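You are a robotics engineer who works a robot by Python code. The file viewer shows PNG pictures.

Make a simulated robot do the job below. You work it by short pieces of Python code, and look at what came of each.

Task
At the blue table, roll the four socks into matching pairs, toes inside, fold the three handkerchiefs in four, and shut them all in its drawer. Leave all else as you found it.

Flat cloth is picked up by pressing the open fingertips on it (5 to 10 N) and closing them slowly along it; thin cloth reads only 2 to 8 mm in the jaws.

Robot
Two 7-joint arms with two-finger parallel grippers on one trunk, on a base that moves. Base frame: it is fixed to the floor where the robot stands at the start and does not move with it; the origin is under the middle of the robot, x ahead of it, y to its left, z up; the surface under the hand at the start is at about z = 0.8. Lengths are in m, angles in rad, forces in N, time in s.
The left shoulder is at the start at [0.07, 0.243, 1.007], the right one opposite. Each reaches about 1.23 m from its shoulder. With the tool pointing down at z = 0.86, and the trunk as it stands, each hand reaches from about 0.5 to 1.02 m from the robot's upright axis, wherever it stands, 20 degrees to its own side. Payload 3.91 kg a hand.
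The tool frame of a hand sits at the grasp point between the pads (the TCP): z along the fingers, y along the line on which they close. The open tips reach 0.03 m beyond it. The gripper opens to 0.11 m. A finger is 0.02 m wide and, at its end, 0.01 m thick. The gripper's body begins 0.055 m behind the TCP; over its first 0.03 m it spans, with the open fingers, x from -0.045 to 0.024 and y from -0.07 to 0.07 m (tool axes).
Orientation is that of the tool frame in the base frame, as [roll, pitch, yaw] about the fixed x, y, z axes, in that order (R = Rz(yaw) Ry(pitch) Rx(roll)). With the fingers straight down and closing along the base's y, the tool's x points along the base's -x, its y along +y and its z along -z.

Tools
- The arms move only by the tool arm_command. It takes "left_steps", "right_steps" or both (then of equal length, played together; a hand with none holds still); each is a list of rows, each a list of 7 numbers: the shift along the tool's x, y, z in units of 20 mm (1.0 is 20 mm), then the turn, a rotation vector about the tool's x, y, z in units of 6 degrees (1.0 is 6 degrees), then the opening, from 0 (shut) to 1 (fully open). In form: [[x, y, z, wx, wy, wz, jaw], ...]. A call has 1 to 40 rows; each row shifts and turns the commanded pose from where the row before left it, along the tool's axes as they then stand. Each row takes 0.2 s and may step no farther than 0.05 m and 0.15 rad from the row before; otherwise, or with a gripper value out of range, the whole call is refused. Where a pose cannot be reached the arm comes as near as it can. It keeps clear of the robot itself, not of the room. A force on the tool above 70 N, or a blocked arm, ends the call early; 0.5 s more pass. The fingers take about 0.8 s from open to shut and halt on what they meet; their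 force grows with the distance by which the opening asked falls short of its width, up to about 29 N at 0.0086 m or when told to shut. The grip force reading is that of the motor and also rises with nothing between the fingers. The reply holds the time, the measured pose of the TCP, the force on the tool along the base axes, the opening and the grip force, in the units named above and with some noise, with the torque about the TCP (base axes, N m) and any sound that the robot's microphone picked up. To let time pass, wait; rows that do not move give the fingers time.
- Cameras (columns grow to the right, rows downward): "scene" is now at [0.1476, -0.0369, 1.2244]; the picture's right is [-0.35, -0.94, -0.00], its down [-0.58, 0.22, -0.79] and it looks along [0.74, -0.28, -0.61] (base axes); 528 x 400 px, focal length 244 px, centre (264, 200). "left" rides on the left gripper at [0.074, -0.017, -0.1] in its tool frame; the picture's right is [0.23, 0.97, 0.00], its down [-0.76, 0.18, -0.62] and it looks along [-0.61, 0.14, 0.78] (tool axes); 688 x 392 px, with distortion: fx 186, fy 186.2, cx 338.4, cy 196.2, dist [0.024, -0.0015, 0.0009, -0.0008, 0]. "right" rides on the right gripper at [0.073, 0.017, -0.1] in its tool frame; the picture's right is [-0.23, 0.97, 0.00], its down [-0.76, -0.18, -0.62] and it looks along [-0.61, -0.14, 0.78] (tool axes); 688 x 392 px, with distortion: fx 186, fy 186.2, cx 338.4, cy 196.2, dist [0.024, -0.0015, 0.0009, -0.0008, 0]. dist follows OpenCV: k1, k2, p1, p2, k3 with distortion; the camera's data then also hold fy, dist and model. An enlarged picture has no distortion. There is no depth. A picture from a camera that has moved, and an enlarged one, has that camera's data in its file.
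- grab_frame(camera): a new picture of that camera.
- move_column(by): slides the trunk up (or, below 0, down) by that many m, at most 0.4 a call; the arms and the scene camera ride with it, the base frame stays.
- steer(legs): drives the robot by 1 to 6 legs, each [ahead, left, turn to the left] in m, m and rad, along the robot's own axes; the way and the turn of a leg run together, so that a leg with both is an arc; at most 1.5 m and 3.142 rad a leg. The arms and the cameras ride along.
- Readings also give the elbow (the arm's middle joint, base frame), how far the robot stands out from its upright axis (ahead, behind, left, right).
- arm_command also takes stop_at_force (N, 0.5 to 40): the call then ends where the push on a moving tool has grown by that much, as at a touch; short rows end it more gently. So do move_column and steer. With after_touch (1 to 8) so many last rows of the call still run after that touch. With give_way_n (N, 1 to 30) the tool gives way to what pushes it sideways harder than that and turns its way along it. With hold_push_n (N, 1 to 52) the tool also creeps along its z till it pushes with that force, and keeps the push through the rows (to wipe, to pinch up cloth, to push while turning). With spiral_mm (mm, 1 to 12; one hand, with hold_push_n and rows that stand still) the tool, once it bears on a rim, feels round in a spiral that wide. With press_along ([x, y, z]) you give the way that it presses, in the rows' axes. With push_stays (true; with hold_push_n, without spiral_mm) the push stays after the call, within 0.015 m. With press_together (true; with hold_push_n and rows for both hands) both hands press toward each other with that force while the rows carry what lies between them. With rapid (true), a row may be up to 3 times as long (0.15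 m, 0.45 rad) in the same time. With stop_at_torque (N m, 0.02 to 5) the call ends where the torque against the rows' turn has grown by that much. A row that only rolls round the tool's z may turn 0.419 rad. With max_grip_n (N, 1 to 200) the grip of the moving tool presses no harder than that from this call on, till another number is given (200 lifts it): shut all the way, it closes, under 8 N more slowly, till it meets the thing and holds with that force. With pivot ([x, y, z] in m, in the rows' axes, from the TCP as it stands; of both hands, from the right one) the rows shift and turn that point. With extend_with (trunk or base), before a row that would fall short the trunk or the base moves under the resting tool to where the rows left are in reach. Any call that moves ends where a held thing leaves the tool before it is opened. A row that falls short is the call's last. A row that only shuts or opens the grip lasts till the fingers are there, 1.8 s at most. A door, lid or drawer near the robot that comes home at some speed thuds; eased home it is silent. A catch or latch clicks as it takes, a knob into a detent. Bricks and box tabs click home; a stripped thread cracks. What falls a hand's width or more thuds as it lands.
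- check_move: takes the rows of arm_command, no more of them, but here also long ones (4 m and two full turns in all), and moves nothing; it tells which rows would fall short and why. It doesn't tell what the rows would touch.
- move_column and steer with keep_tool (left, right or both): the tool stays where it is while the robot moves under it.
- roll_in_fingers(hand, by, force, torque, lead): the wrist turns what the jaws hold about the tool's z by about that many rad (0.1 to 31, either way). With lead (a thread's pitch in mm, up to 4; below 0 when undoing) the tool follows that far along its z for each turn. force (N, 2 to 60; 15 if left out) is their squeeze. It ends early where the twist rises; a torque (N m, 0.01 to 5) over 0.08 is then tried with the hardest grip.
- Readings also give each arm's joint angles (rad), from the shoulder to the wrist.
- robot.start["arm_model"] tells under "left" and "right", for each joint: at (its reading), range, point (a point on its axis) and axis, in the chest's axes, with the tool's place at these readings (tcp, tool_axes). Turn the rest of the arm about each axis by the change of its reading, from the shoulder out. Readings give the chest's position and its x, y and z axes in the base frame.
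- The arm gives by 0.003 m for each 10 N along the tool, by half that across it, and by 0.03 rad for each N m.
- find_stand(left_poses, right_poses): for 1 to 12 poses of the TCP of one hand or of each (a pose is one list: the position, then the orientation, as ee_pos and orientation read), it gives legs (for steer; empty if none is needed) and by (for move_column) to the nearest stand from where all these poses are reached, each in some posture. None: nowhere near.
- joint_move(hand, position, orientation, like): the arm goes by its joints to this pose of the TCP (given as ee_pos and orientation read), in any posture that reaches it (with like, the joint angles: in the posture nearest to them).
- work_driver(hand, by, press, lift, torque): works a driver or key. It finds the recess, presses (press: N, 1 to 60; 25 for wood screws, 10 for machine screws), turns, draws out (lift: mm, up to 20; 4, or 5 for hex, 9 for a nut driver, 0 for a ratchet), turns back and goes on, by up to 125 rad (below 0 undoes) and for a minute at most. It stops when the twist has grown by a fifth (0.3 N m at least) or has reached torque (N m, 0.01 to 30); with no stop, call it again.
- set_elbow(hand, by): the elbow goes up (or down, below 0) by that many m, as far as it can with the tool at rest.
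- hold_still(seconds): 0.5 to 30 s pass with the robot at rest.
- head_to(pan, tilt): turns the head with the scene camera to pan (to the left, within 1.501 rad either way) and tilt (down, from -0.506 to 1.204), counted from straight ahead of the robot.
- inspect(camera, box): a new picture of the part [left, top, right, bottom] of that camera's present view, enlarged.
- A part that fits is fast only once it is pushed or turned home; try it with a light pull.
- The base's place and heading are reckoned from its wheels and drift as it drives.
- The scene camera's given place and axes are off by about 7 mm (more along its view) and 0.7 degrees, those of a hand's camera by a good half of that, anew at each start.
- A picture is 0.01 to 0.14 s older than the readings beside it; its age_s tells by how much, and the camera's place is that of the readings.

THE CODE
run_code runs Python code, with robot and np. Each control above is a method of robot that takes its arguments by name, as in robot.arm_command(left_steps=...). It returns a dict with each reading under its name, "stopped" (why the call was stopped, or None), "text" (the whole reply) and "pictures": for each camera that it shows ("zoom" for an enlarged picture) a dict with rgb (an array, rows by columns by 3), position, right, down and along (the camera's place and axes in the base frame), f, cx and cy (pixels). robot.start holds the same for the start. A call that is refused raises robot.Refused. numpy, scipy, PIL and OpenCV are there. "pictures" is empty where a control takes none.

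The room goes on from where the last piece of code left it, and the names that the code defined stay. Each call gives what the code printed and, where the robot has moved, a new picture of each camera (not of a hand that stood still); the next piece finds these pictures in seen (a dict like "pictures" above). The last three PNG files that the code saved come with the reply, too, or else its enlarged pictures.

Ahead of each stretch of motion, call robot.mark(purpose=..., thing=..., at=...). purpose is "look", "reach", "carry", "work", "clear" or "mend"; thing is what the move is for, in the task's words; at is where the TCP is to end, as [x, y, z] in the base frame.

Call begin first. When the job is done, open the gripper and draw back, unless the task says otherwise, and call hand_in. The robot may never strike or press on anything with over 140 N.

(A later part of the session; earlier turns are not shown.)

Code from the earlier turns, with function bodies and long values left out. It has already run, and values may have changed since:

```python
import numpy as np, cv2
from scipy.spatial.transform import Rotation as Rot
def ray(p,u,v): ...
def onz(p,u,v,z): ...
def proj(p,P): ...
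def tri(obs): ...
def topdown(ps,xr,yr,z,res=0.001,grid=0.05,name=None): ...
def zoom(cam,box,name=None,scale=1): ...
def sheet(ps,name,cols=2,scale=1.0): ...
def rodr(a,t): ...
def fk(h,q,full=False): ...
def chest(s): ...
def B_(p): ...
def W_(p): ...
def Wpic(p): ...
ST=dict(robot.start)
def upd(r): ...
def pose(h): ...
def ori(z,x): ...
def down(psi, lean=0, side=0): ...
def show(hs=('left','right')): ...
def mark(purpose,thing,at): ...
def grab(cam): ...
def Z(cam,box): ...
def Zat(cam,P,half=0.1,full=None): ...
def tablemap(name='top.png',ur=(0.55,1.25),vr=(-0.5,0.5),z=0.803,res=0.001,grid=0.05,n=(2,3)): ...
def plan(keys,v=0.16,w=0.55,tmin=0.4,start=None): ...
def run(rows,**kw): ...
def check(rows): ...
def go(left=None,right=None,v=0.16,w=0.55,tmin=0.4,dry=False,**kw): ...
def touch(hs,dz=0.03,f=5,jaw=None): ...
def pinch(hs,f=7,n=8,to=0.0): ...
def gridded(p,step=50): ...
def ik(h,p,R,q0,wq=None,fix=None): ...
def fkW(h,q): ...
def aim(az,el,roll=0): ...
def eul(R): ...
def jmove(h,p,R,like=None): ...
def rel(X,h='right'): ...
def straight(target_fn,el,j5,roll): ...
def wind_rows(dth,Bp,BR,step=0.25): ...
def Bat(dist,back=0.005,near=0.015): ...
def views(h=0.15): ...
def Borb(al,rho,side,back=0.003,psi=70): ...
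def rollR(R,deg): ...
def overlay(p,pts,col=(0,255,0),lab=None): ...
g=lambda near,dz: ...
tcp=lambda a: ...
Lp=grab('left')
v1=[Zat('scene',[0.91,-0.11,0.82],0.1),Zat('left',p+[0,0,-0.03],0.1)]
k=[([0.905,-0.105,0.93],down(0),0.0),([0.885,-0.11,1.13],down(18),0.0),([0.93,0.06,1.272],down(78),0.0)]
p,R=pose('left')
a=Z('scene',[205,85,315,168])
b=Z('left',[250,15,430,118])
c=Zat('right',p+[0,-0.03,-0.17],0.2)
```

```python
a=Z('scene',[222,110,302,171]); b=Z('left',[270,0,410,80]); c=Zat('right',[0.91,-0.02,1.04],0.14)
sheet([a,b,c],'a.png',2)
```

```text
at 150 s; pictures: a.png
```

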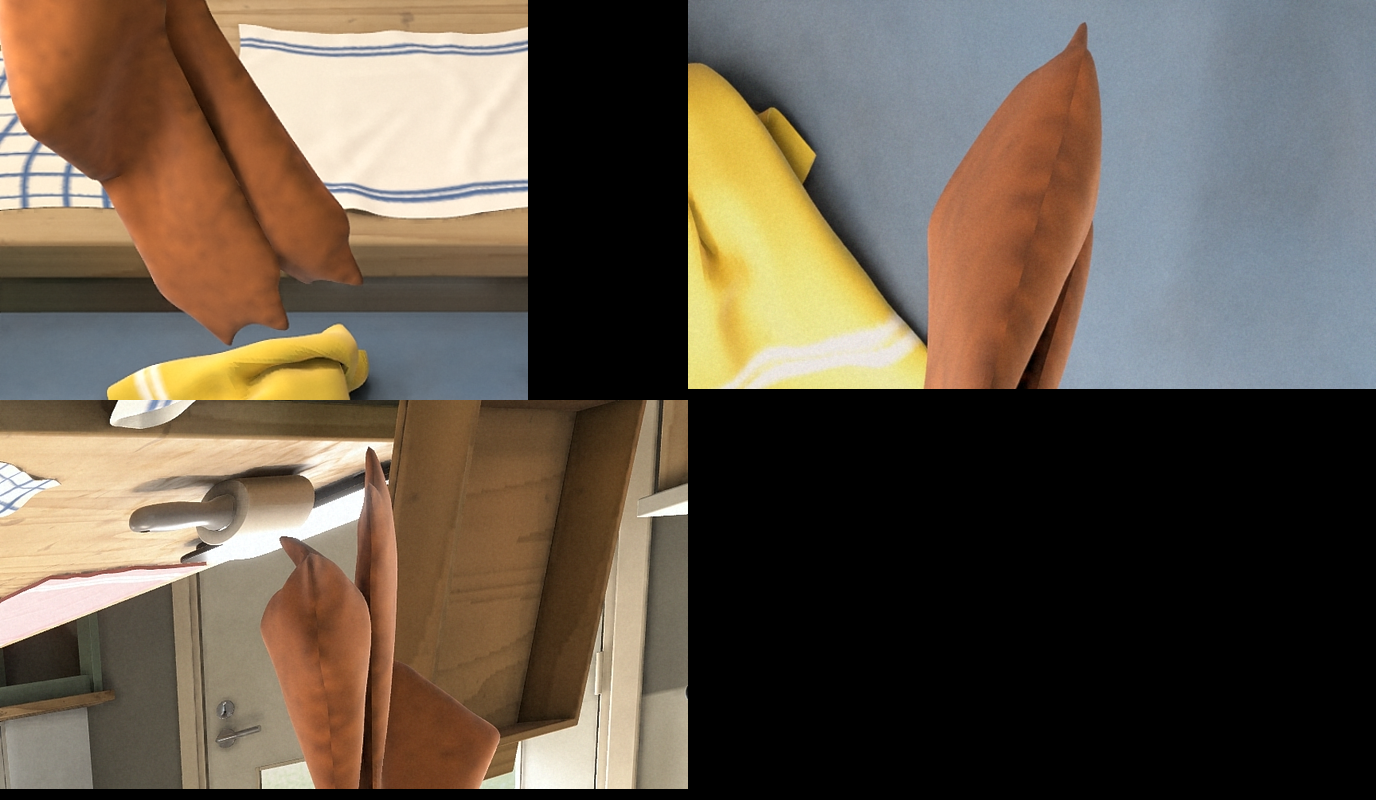

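```python
T={}
for nm,o in dict(o1in=[(a,361,283),(b,1083-688,23),(c,309,156)],o1in_b=[(a,361,283),(c,309,156)],o1out=[(a,311,283),(c,283,137)],o2in=[(a,286,329),(c,373,83)],o2out=[(a,230,344),(c,370,47)],heel2=[(a,30,135),(c,498,335)]).items():
    X,e=tri(o); T[nm]=X; print(nm,np.round(X,4),np.round(e,4))
# inner edges in the vertical plane through the feet
def onplane(p,u,v,P0,n):
    d=ray(p,u,v); o=p['position']; return o+d*((P0-o)@n)/(d@n)
n_=np.array([-np.sin(np.radians(68)),np.cos(np.radians(68)),0])
for nm,(u,v),P0 in (('o2 inner low',(279,270),T['o2in']),('o2 inner high',(168,50),T['o2in']),('o2 outer low',(158,288),T['o2in']),('o2 outer hi',(105,183),T['o2in']),('o1 inner low',(346,212),T['o1in']),('o1 inner high',(235,52),T['o1in'])):
    print(nm,np.round(onplane(a,u,v,P0,n_),3))
```

```text
o1in [ 0.9134 -0.0516  1.0245] [0.0026 0.0055 0.0038]
o1in_b [ 0.911  -0.0488  1.0249] [0.0007 0.0007]
o1out [ 0.9315 -0.0263  1.011 ] [0.0003 0.0003]
o2in [ 0.9049 -0.014   1.0029] [0.0011 0.0011]
o2out [0.9178 0.013  0.9846] [0.0009 0.0009]
heel2 [0.9019 0.0938 1.1089] [0.0006 0.0006]
o2 inner low [ 0.906 -0.011  1.036]
o2 inner high [0.925 0.035 1.134]
o2 outer low [0.93  0.047 1.01 ]
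o2 outer hi [0.938 0.069 1.062]
o1 inner low [ 0.918 -0.041  1.06 ]
o1 inner high [0.937 0.008 1.127]
at 150 s; pictures: none, as the robot has not moved
```

```python
Rg=aim(62,-30,180); d=Rg[:,2]; up=-Rg[:,0]
toe2=(T['o2in']+T['o2out'])/2; toe1=(T['o1in_b']+T['o1out'])/2
print('offset in tool frame',Rg.T@(toe1-toe2))
C0=toe2+0.037*up+Rg[:,1]*(Rg[:,1]@(toe1-toe2))/2; print(C0)
pp=C0-0.13*d
qpre,e=ik('right',pp,Rg,[1.6,0.9,-1.9,2.1,-2.7,0.3,-2.0],wq=[.001,.001,.001,.001,.01,.001,.001]); print(np.round(qpre,2),e)
print(np.round(ik('right',C0+0.02*d,Rg,qpre)[0],2))
q0=np.array(ST['right_joint angles'])
for s in np.linspace(0,1,6):
    P,O,pts=fkW('right',q0+(qpre-q0)*s); print(round(s,2),np.round(P,2),np.round(O[:,2],2),np.round(pts[3],2))
mark('reach','toes of the orange socks',C0)
jmove('right',pp,Rg,qpre); show(['right'])
a=Zat('scene',C0+[0,0,0.04],0.16); b=Zat('left',C0,0.12); c=Zat('right',C0+[0,0,0.0],0.13)
sheet([a,b,c],'a.png',2)
```

```text
offset in tool frame [-0.00693863 -0.02609801 -0.0364029 ]
[0.93158465 0.00969404 1.02576408]
[ 2.07  0.8  -2.34  2.11 -2.7   0.06 -1.87] 2.1173551876019304e-06
[ 1.8   0.59 -2.14  1.9  -2.75  0.15 -1.85]
0.0 [ 0.78 -0.48  1.12] [ 0.76  0.53 -0.38] [ 0.22 -0.77  1.4 ]
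0.2 [ 0.8  -0.45  1.08] [ 0.77  0.58 -0.26] [ 0.24 -0.79  1.28]
0.4 [ 0.84 -0.35  1.06] [ 0.7   0.69 -0.18] [ 0.32 -0.78  1.21]
0.6 [ 0.86 -0.22  1.07] [ 0.57  0.8  -0.19] [ 0.44 -0.75  1.2 ]
0.8 [ 0.87 -0.12  1.08] [ 0.44  0.85 -0.3 ] [ 0.54 -0.69  1.28]
1.0 [ 0.88 -0.09  1.09] [ 0.41  0.76 -0.5 ] [ 0.59 -0.62  1.42]
[]
right p [ 0.8784 -0.0895  1.0904] z [ 0.41  0.77 -0.5 ] x [-0.24 -0.44 -0.87] w 0.1099 gf 0.0 F [-0.3 -0.9 -0.1] q [ 2.09  0.8  -2.35  2.12 -2.81  0.06 -1.76] elb [ 0.57 -0.62  1.43]
t 157.6 stopped None
at 158 s; pictures: scene, right, a.png
```

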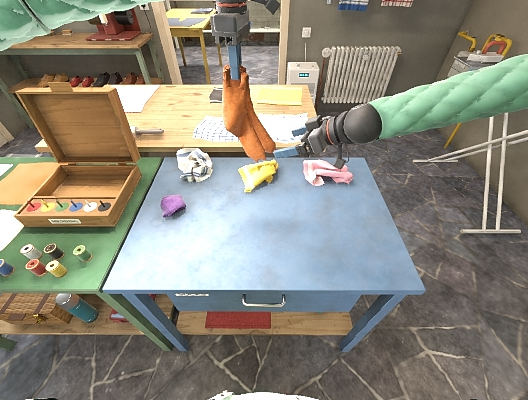

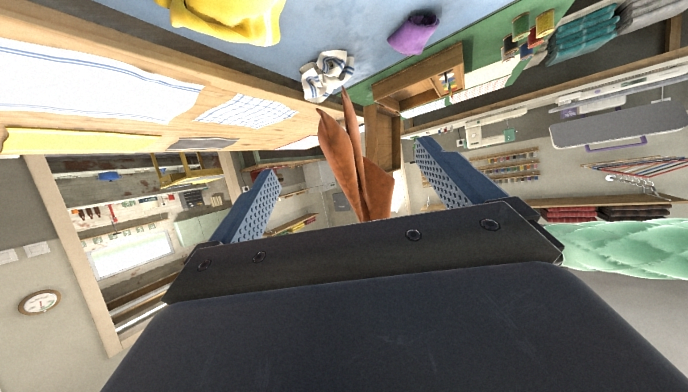

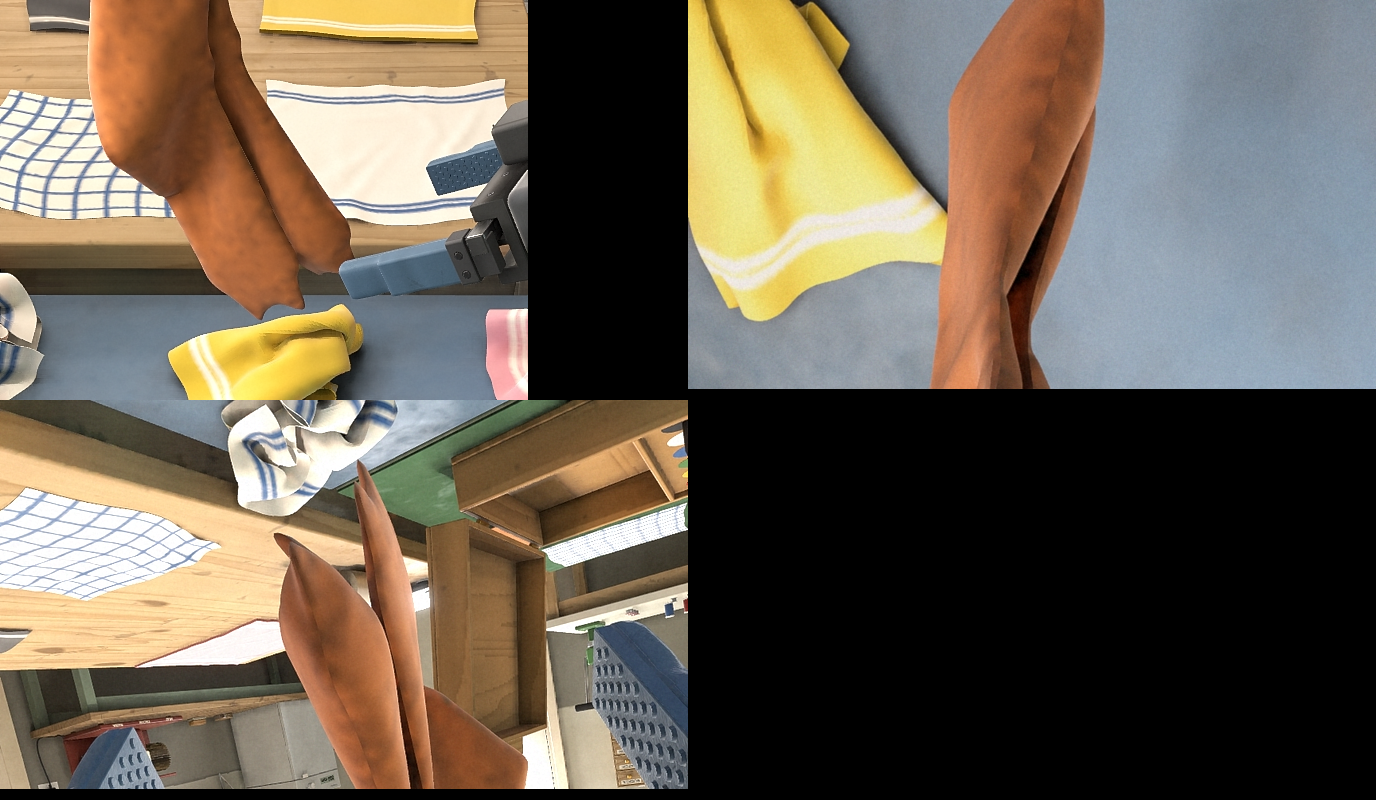

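```python
pr,Rr=pose('right'); pdeep=pr+Rr@np.array([0,0.0,0.15])
mark('work','even the toes of the orange socks',pdeep)
k=[(pr+Rr@np.array([0,0,0.10]),Rr,0.07,1.0),(pdeep,Rr,0.045,1.0)]
go(right=k,dry=True)
go(right=k); show(['right'])
a=Zat('scene',C0+[0,0,0.04],0.16); b=Zat('left',C0,0.14); c=Zat('right',C0+[0,0,0.0],0.1)
sheet([a,b,c],'a.png',2)
```

```text
10 rows; every row is in reach
["right joints allow a turn about the tool's z of: [6.283, -1.222]"]
right p [0.9402 0.0255 1.0154] z [ 0.41  0.76 -0.5 ] x [-0.24 -0.44 -0.86] w 0.0451 gf 0.1 F [-0.3 -0.4  0.5] q [ 1.74  0.63 -2.06  1.91 -2.47  0.18 -2.17] elb [ 0.67 -0.54  1.32]
t 160.6 stopped None
at 161 s; pictures: scene, right, a.png
```

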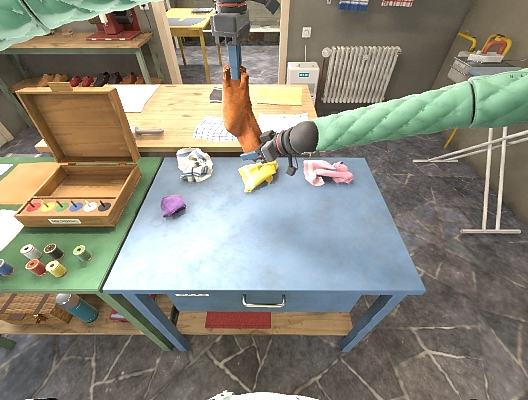

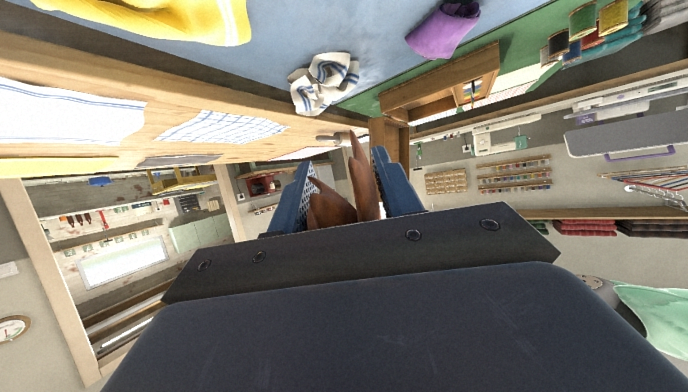

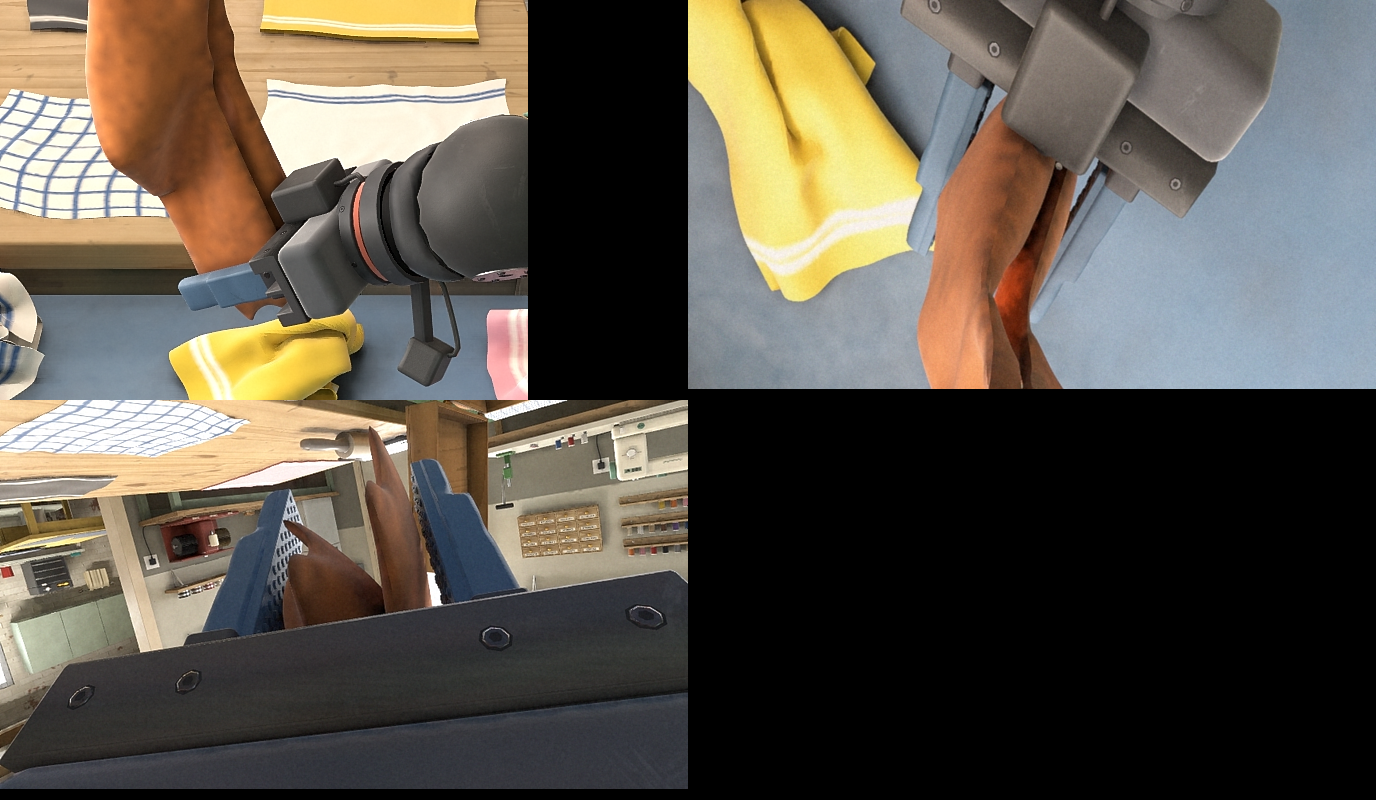

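```python
pg=pdeep+Rr@np.array([-0.006,0,-0.028])
mark('reach','toes of the orange socks',pg)
go(right=[(pg,Rr,0.04,0.8)]); show(['right'])
a=Zat('scene',C0+[0,0,0.04],0.16); b=Zat('left',C0,0.14); c=Zat('right',C0+[0,0,0.0],0.1)
sheet([a,b,c],'a.png',2)
```

```text
["right joints allow a turn about the tool's z of: [6.283, -1.222]"]
right p [0.9289 0.0057 1.0344] z [ 0.41  0.77 -0.5 ] x [-0.24 -0.44 -0.87] w 0.0413 gf 0.0 F [-0.1 -0.7  0. ] q [ 1.78  0.67 -2.08  1.96 -2.46  0.17 -2.17] elb [ 0.65 -0.56  1.33]
t 161.8 stopped None
at 162 s; pictures: scene, right, a.png
```

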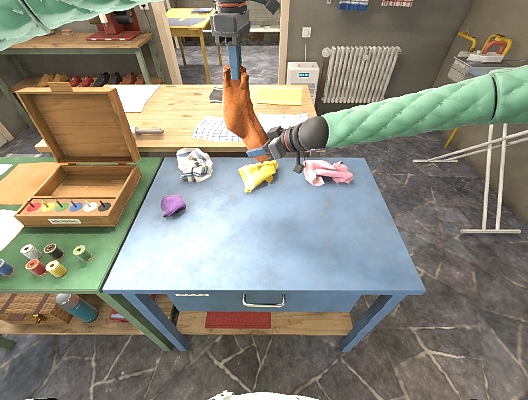

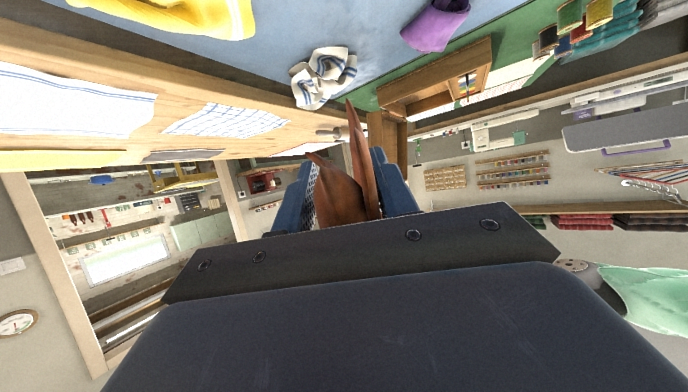

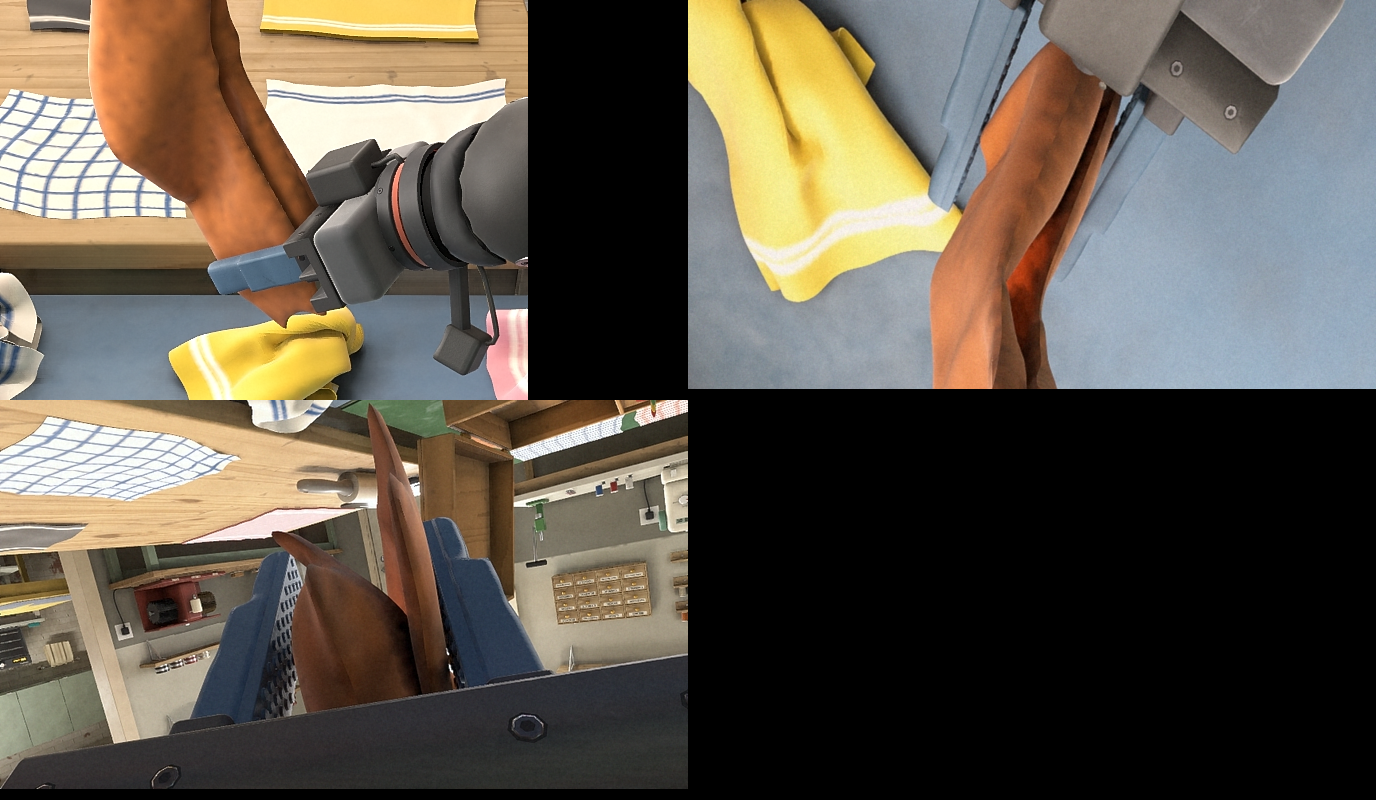

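```python
pg2=pg+Rr@np.array([0,0.004,0.0])
go(right=[(pg2,Rr,0.058,0.6),(pg2,Rr,0.058,0.4)])
a0=Zat('scene',C0+[0,0,0.04],0.16)
go(right=[(pg2,Rr,0.0,1.2),(pg2,Rr,0.0,0.4)]); show()
a=Zat('scene',C0+[0,0,0.04],0.16); b=Zat('left',C0,0.14); c=Zat('right',C0+[0,0,0.0],0.1)
sheet([a0,a,b,c],'a.png',2)
```

```text
["right joints allow a turn about the tool's z of: [6.283, -1.222]"]
["right joints allow a turn about the tool's z of: [6.283, -1.222]"]
left p [0.9298 0.0597 1.2694] z [-0.01  0.01 -1.  ] x [-0.2  -0.98 -0.  ] w 0.0069 gf 26.2 F [ 0.2 -0.2 -0.2] q [ 1.84  0.56 -1.54  1.69  1.81 -1.72  2.51] elb [0.68 0.49 1.39]
right p [0.9254 0.0084 1.0345] z [ 0.41  0.77 -0.49] x [-0.23 -0.44 -0.87] w 0.004 gf 20.1 F [ 0.  -0.6  0.1] q [ 1.78  0.67 -2.07  1.96 -2.47  0.19 -2.18] elb [ 0.65 -0.56  1.33]
t 166.4 stopped None
at 167 s; pictures: scene, right, a.png
```

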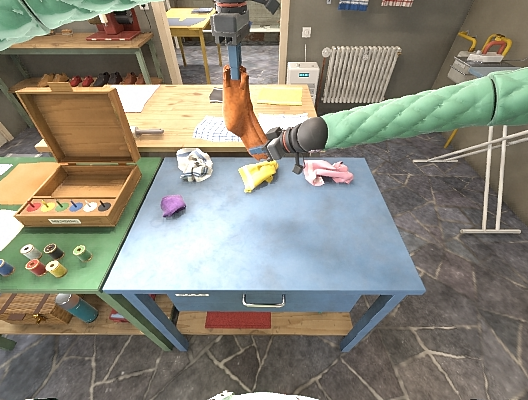

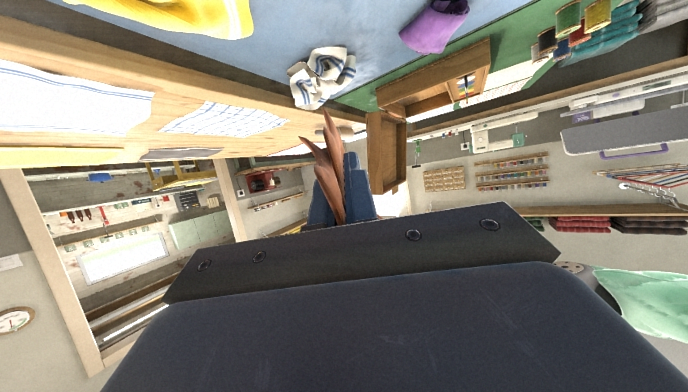

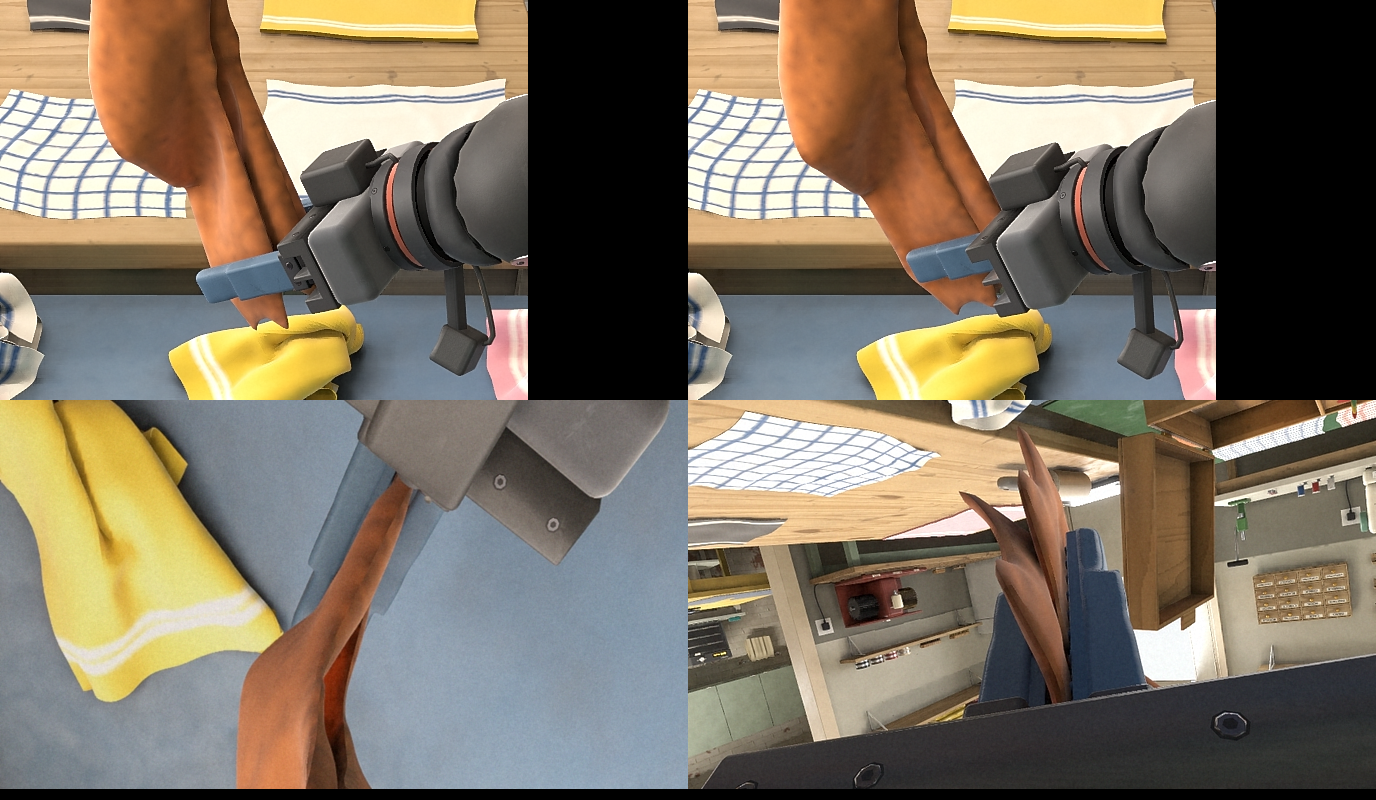

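```python
Bt=pose('left')[0]+[0,0,-0.03]
q,(P,O,pts),c_=straight(lambda R:Bt+0.198*R[:,0]-0.008*R[:,2],-12,-2.55,180)
q0=np.array(ST['right_joint angles'])
print(np.round(q,2),[round(np.linalg.norm(fkW('right',q0+(q-q0)*s)[0]-0.04*fkW('right',q0+(q-q0)*s)[1][:,2]-Bt),3) for s in np.linspace(0,1,5)])
mark('work','roll the orange socks',P)
jmove('right',P,O,q); show(); a,b,c=views(0.17)
pA,RA=pose('right'); dA=RA[:,2]; upA=-RA[:,0]; nearA=np.cross(upA,dA); print(nearA,RA.T@(Bt-pA))
```

```text
[ 1.45  0.77 -1.74  1.95 -2.55  0.   -2.35] [np.float64(0.203), np.float64(0.201), np.float64(0.201), np.float64(0.202), np.float64(0.204)]
[]
left p [0.93   0.0592 1.2694] z [-0.01  0.01 -1.  ] x [-0.2  -0.98 -0.  ] w 0.0069 gf 25.3 F [ 0.2 -0.  -0.3] q [ 1.84  0.56 -1.54  1.68  1.81 -1.72  2.51] elb [0.68 0.49 1.39]
right p [0.9126 0.0144 1.047 ] z [ 0.35  0.91 -0.21] x [-0.07 -0.19 -0.98] w 0.004 gf 20.2 F [-0.3 -0.9  0.1] q [ 1.45  0.77 -1.75  1.95 -2.62 -0.   -2.28] elb [ 0.63 -0.6   1.2 ]
t 169.0 stopped None
[-9.34250269e-01  3.56617901e-01  3.28570882e-04] [-1.98256479e-01  9.81442626e-05  7.71484173e-03]
at 169 s; pictures: scene, right, a.png
```

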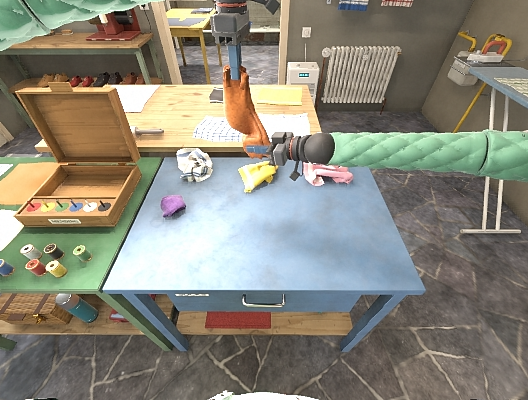

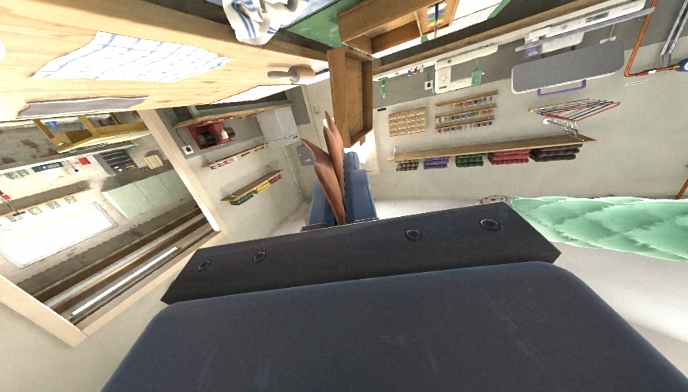

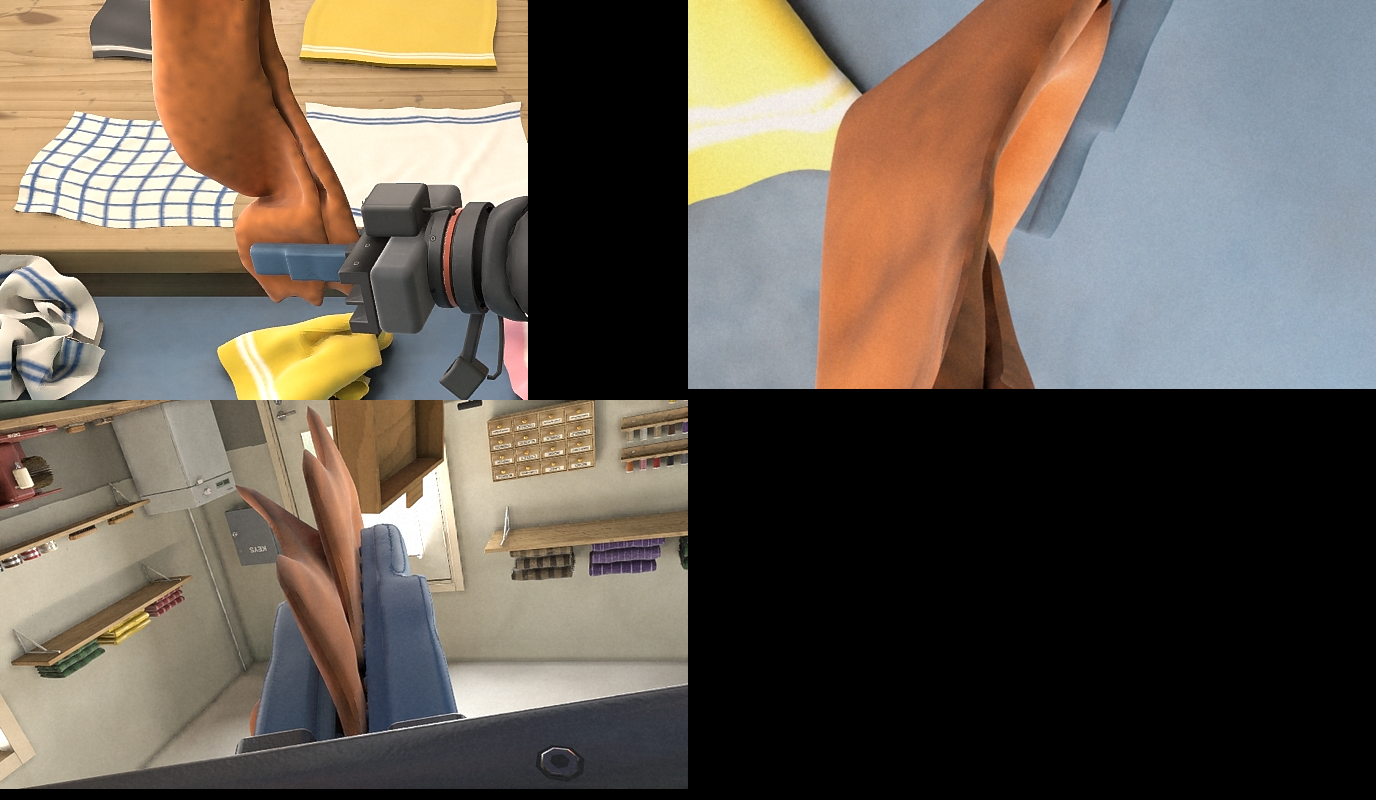

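```python
run(wind_rows(np.pi,Bat(0.161,-0.012,0.0),down(72))); show(); a,b,c=views(0.15)
```

```text
["left joints allow a turn about the tool's z of: [5.411, -0.524]", "right joints allow a turn about the tool's z of: [2.967, -4.014]"]
left p [0.92   0.0349 1.2366] z [ 0.  0. -1.] x [-0.31 -0.95 -0.  ] w 0.007 gf 25.4 F [ 0.5 -0.2 -0.8] q [ 1.81  0.54 -1.55  1.72  1.78 -1.68  2.45] elb [0.69 0.48 1.37]
right p [0.9129 0.0137 1.0476] z [ 0.35  0.91 -0.21] x [0.07 0.2  0.98] w 0.004 gf 20.3 F [-0.5 -0.9  0.8] q [ 1.69  0.72 -2.04  1.95 -1.53 -0.19 -0.11] elb [ 0.64 -0.58  1.29]
t 172.5 stopped None
at 174 s; pictures: scene, right, left, a.png
```

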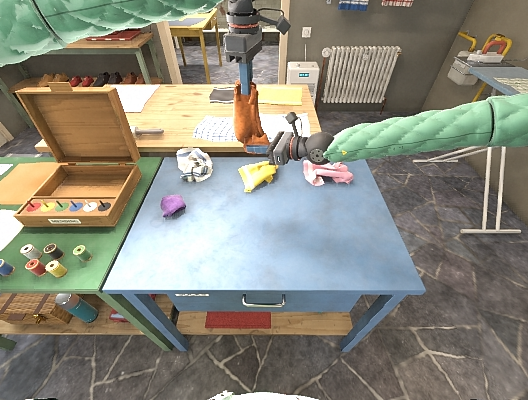

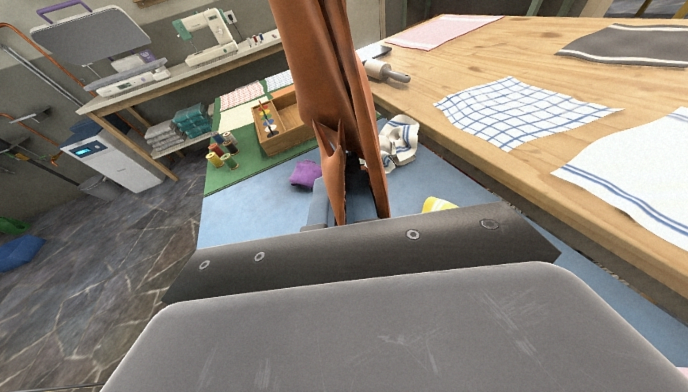

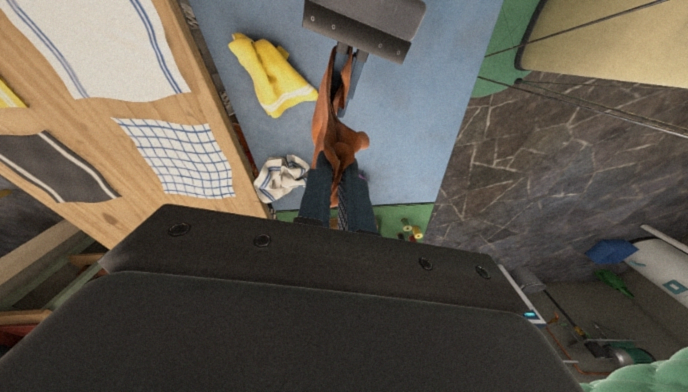

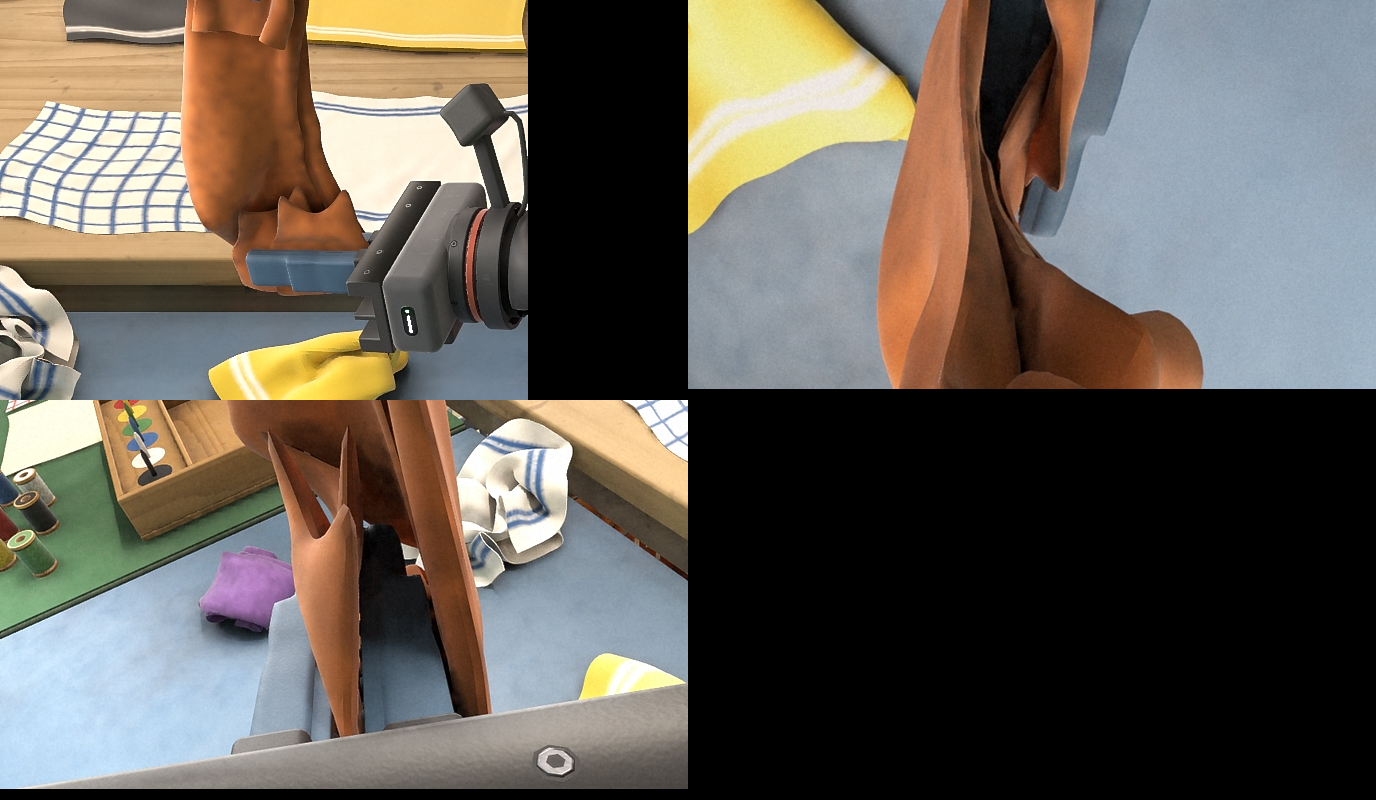

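```python
run(wind_rows(np.radians(160),Bat(0.103,-0.003,0.004),down(70))); show(); a,b,c=views(0.12)
r=robot.check_move(right_steps=[[0,0,0,0,0,np.degrees(0.15)/6,0]]*20); print(r['text'])
```

```text
["left joints allow a turn about the tool's z of: [5.411, -0.524]", "right joints allow a turn about the tool's z of: [0.175, -6.283]"]
left p [0.9161 0.032  1.1786] z [-0. -0. -1.] x [-0.34 -0.94  0.  ] w 0.007 gf 25.9 F [ 0.9 -0.8 -2. ] q [ 1.74  0.55 -1.57  1.76  1.72 -1.62  2.44] elb [0.69 0.49 1.34]
right p [0.9124 0.0145 1.0472] z [ 0.35  0.91 -0.21] x [ 0.25 -0.31 -0.92] w 0.004 gf 20.7 F [-0.9 -0.4  2.1] q [ 1.7   0.71 -2.06  1.95 -1.51 -0.21  2.67] elb [ 0.65 -0.58  1.3 ]
t 179.5 stopped None
right hand would fall short: row 3 (row 3: joint 7 at its end (1 is at the shoulder); short by 0.0 m and 0.122 rad; another posture of the arm reaches the last pose; with extend_with the robot looks for a place from which the rows are in reach)
at 180 s; pictures: scene, right, left, a.png
```

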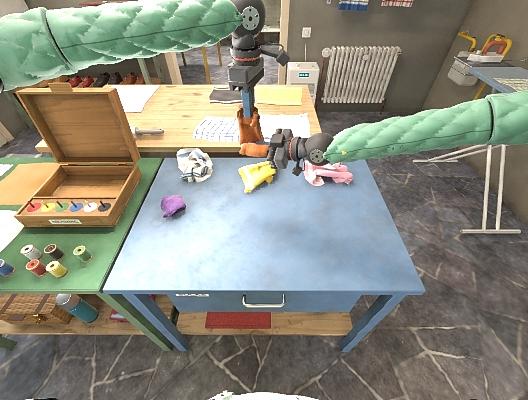

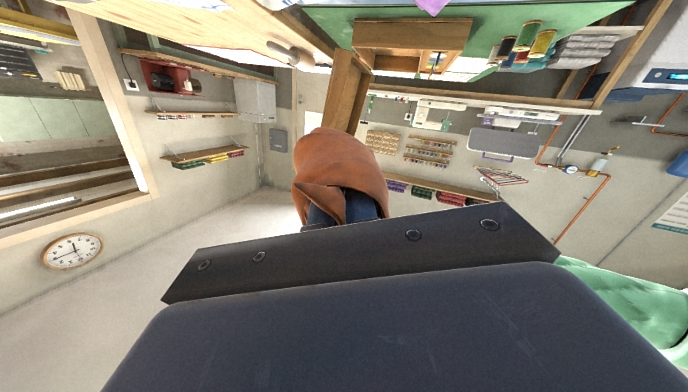

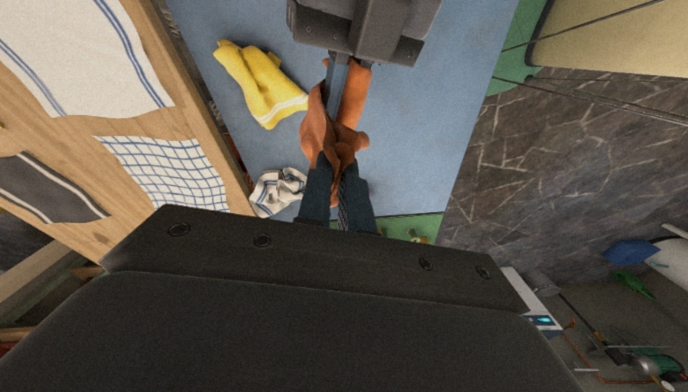

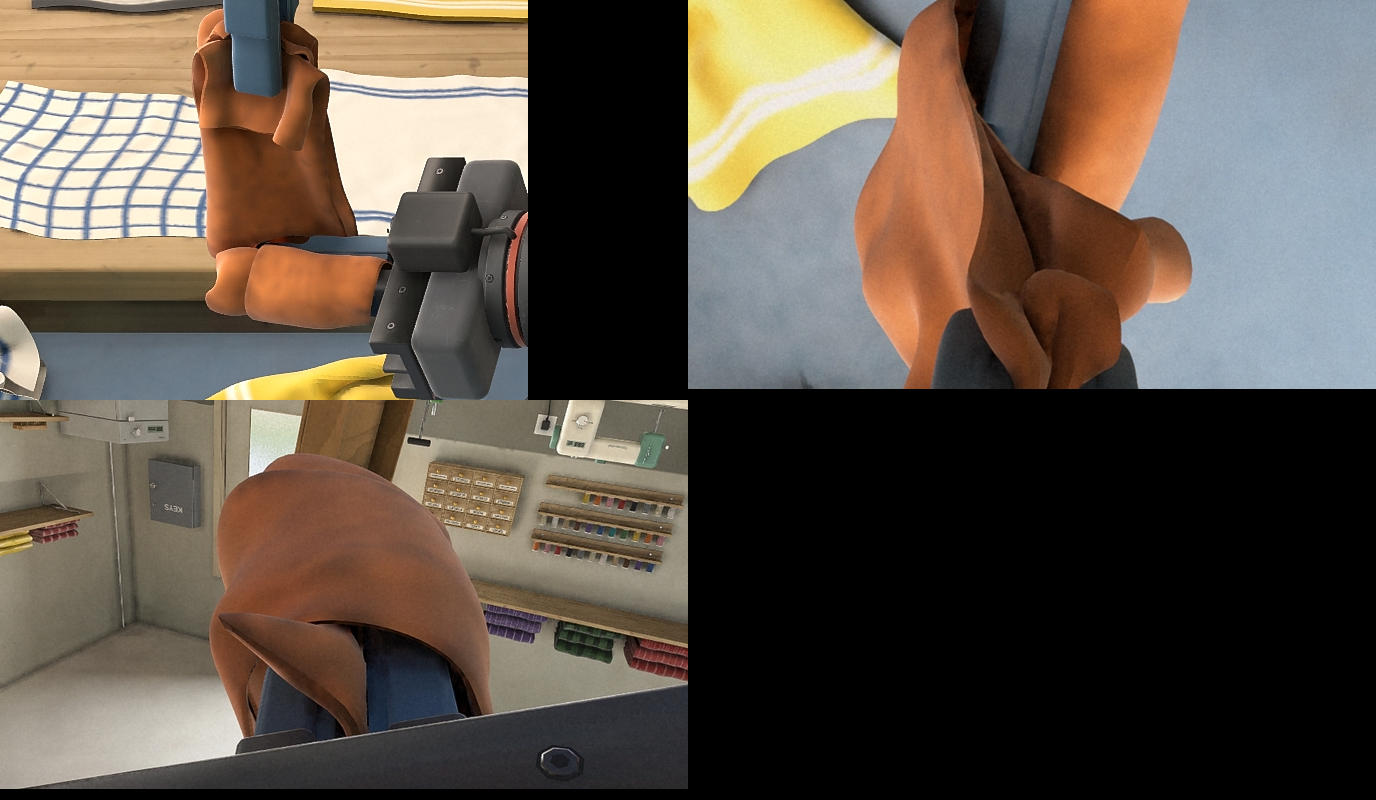

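```python
pr,Rr=pose('right')
kl=[Borb(28,0.087,12,back=-0.004),Borb(55,0.071,22,back=-0.005),Borb(80,0.056,30,back=-0.005)]
kr=[(pr,rollR(Rr,4),0),(pr,rollR(Rr,8),0),(pr,rollR(Rr,11),0)]
go(left=kl,right=kr,tmin=0.7); show()
pl,Rl=pose('left'); v1=[Zat('scene',pr,0.12),Zat('left',pr,0.09)]
pre=Borb(0,0.065,0,back=0.042)
mark('clear','cuffs of the orange socks',pre[0])
k=[(pl+0.008*Rl[:,1],Rl,0.045,0.9),(pl+0.008*Rl[:,1]-0.045*Rl[:,2],down(70,side=22),0.06,0.7),(pre[0],pre[1],0.10,1.0)]
go(left=k); show(); a,b,c=views(0.15)
```

```text
["left joints allow a turn about the tool's z of: [6.109, -0.349]", "right joints allow a turn about the tool's z of: [0.0, -6.283]"]
left p [0.8463 0.0377 1.0838] z [ 0.47 -0.17 -0.86] x [-0.34 -0.94 -0.  ] w 0.0069 gf 25.1 F [ 1.  -0.3  1. ] q [ 1.64  0.71 -1.65  2.17  1.09 -1.3   2.77] elb [0.65 0.56 1.28]
right p [0.9124 0.0143 1.0473] z [ 0.35  0.91 -0.21] x [ 0.07 -0.25 -0.97] w 0.004 gf 20.7 F [-1.1 -0.6 -0.4] q [ 1.71  0.7  -2.07  1.95 -1.52 -0.22  2.88] elb [ 0.65 -0.57  1.3 ]
t 182.6 stopped None
["left joints allow a turn about the tool's z of: [5.236, -0.698]"]
left p [0.9324 0.0647 1.1321] z [-0.   -0.01 -1.  ] x [-0.35 -0.94  0.01] w 0.1 gf 0.1 F [ 0.1 -0.4 -0.1] q [ 1.7   0.6  -1.61  1.75  1.68 -1.58  2.38] elb [0.69 0.51 1.32]
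right p [0.912  0.0146 1.047 ] z [ 0.35  0.91 -0.21] x [ 0.07 -0.24 -0.97] w 0.004 gf 20.3 F [-0.3 -0.5  0.2] q [ 1.71  0.71 -2.07  1.96 -1.51 -0.22  2.87] elb [ 0.65 -0.57  1.3 ]
t 186.2 stopped None
at 188 s; pictures: scene, right, left, a.png
```

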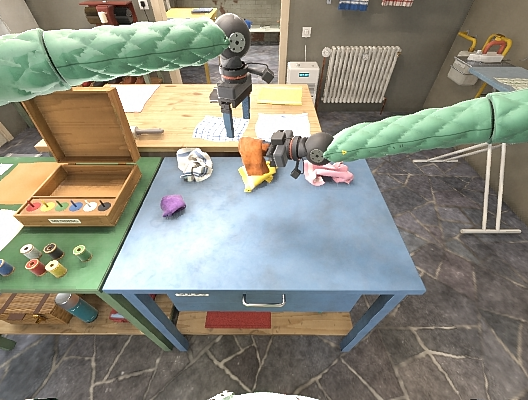

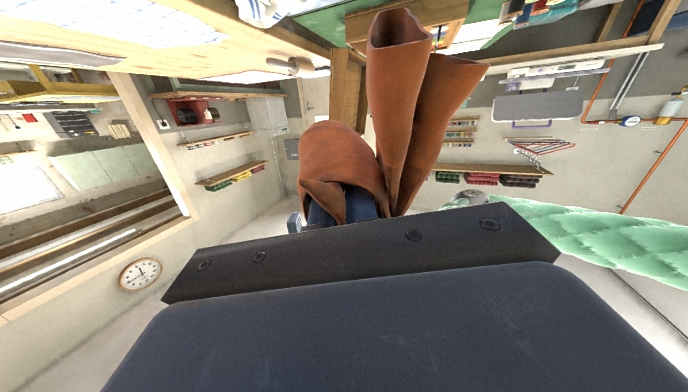

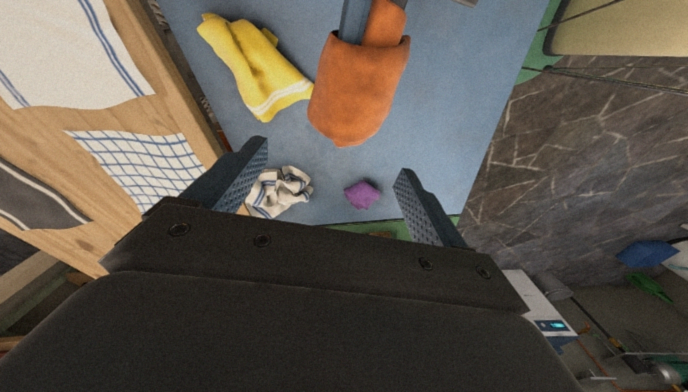

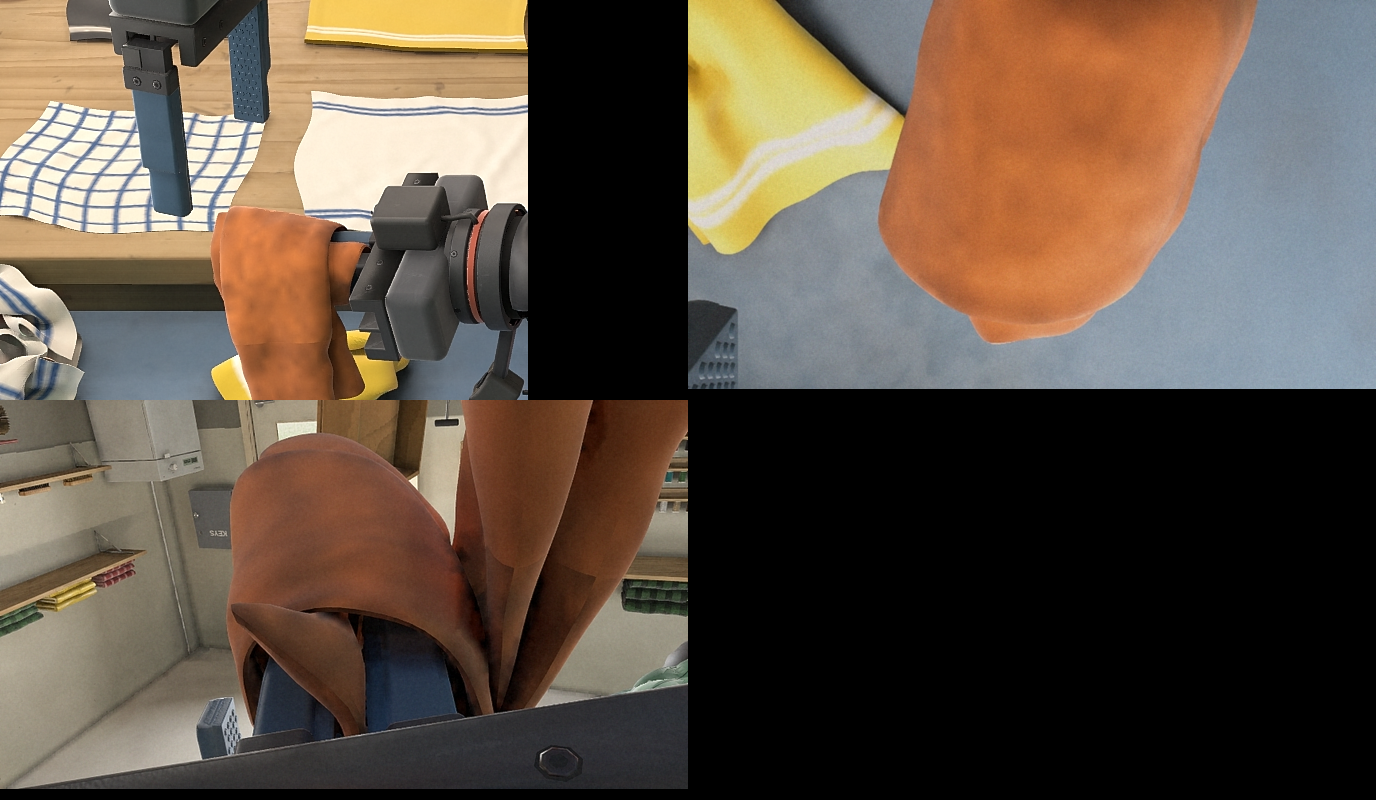

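```python
Rn=rollR(RA,351+150); qn=np.array([1.45,0.77,-1.75,1.95,1.2,0.0,2.64])
P,O,_=fkW('right',qn); print(P-pA,Rot.from_matrix(O.T@Rn).as_rotvec())
mark('work','roll the orange socks',pA)
jmove('right',pA,Rn,qn); show(); a,b,c=views(0.12)
tip=pA+0.03*dA
pts=[tip+dA*k+nearA*n for k in(-0.055,0,0.02) for n in(-0.03,0,0.03)]
sheet([overlay(a,pts),overlay(b,pts),overlay(c,pts)],'a.png',2)
```

```text
[ 0.00035463 -0.00043271 -0.00489361] [-0.00439751  0.00877531  0.00065233]
[]
left p [0.9325 0.0643 1.1319] z [-0.   -0.01 -1.  ] x [-0.35 -0.94  0.01] w 0.1 gf 0.1 F [ 0.4 -0.1  0.3] q [ 1.7   0.6  -1.61  1.75  1.68 -1.58  2.38] elb [0.69 0.51 1.32]
right p [0.9124 0.0145 1.0464] z [ 0.34  0.92 -0.21] x [-0.53  0.37  0.76] w 0.004 gf 20.8 F [-0.2 -0.6 -0.1] q [ 1.49  0.77 -1.8   1.95  1.23  0.03  2.63] elb [ 0.63 -0.6   1.22]
t 193.3 stopped None
at 195 s; pictures: scene, right, a.png
```

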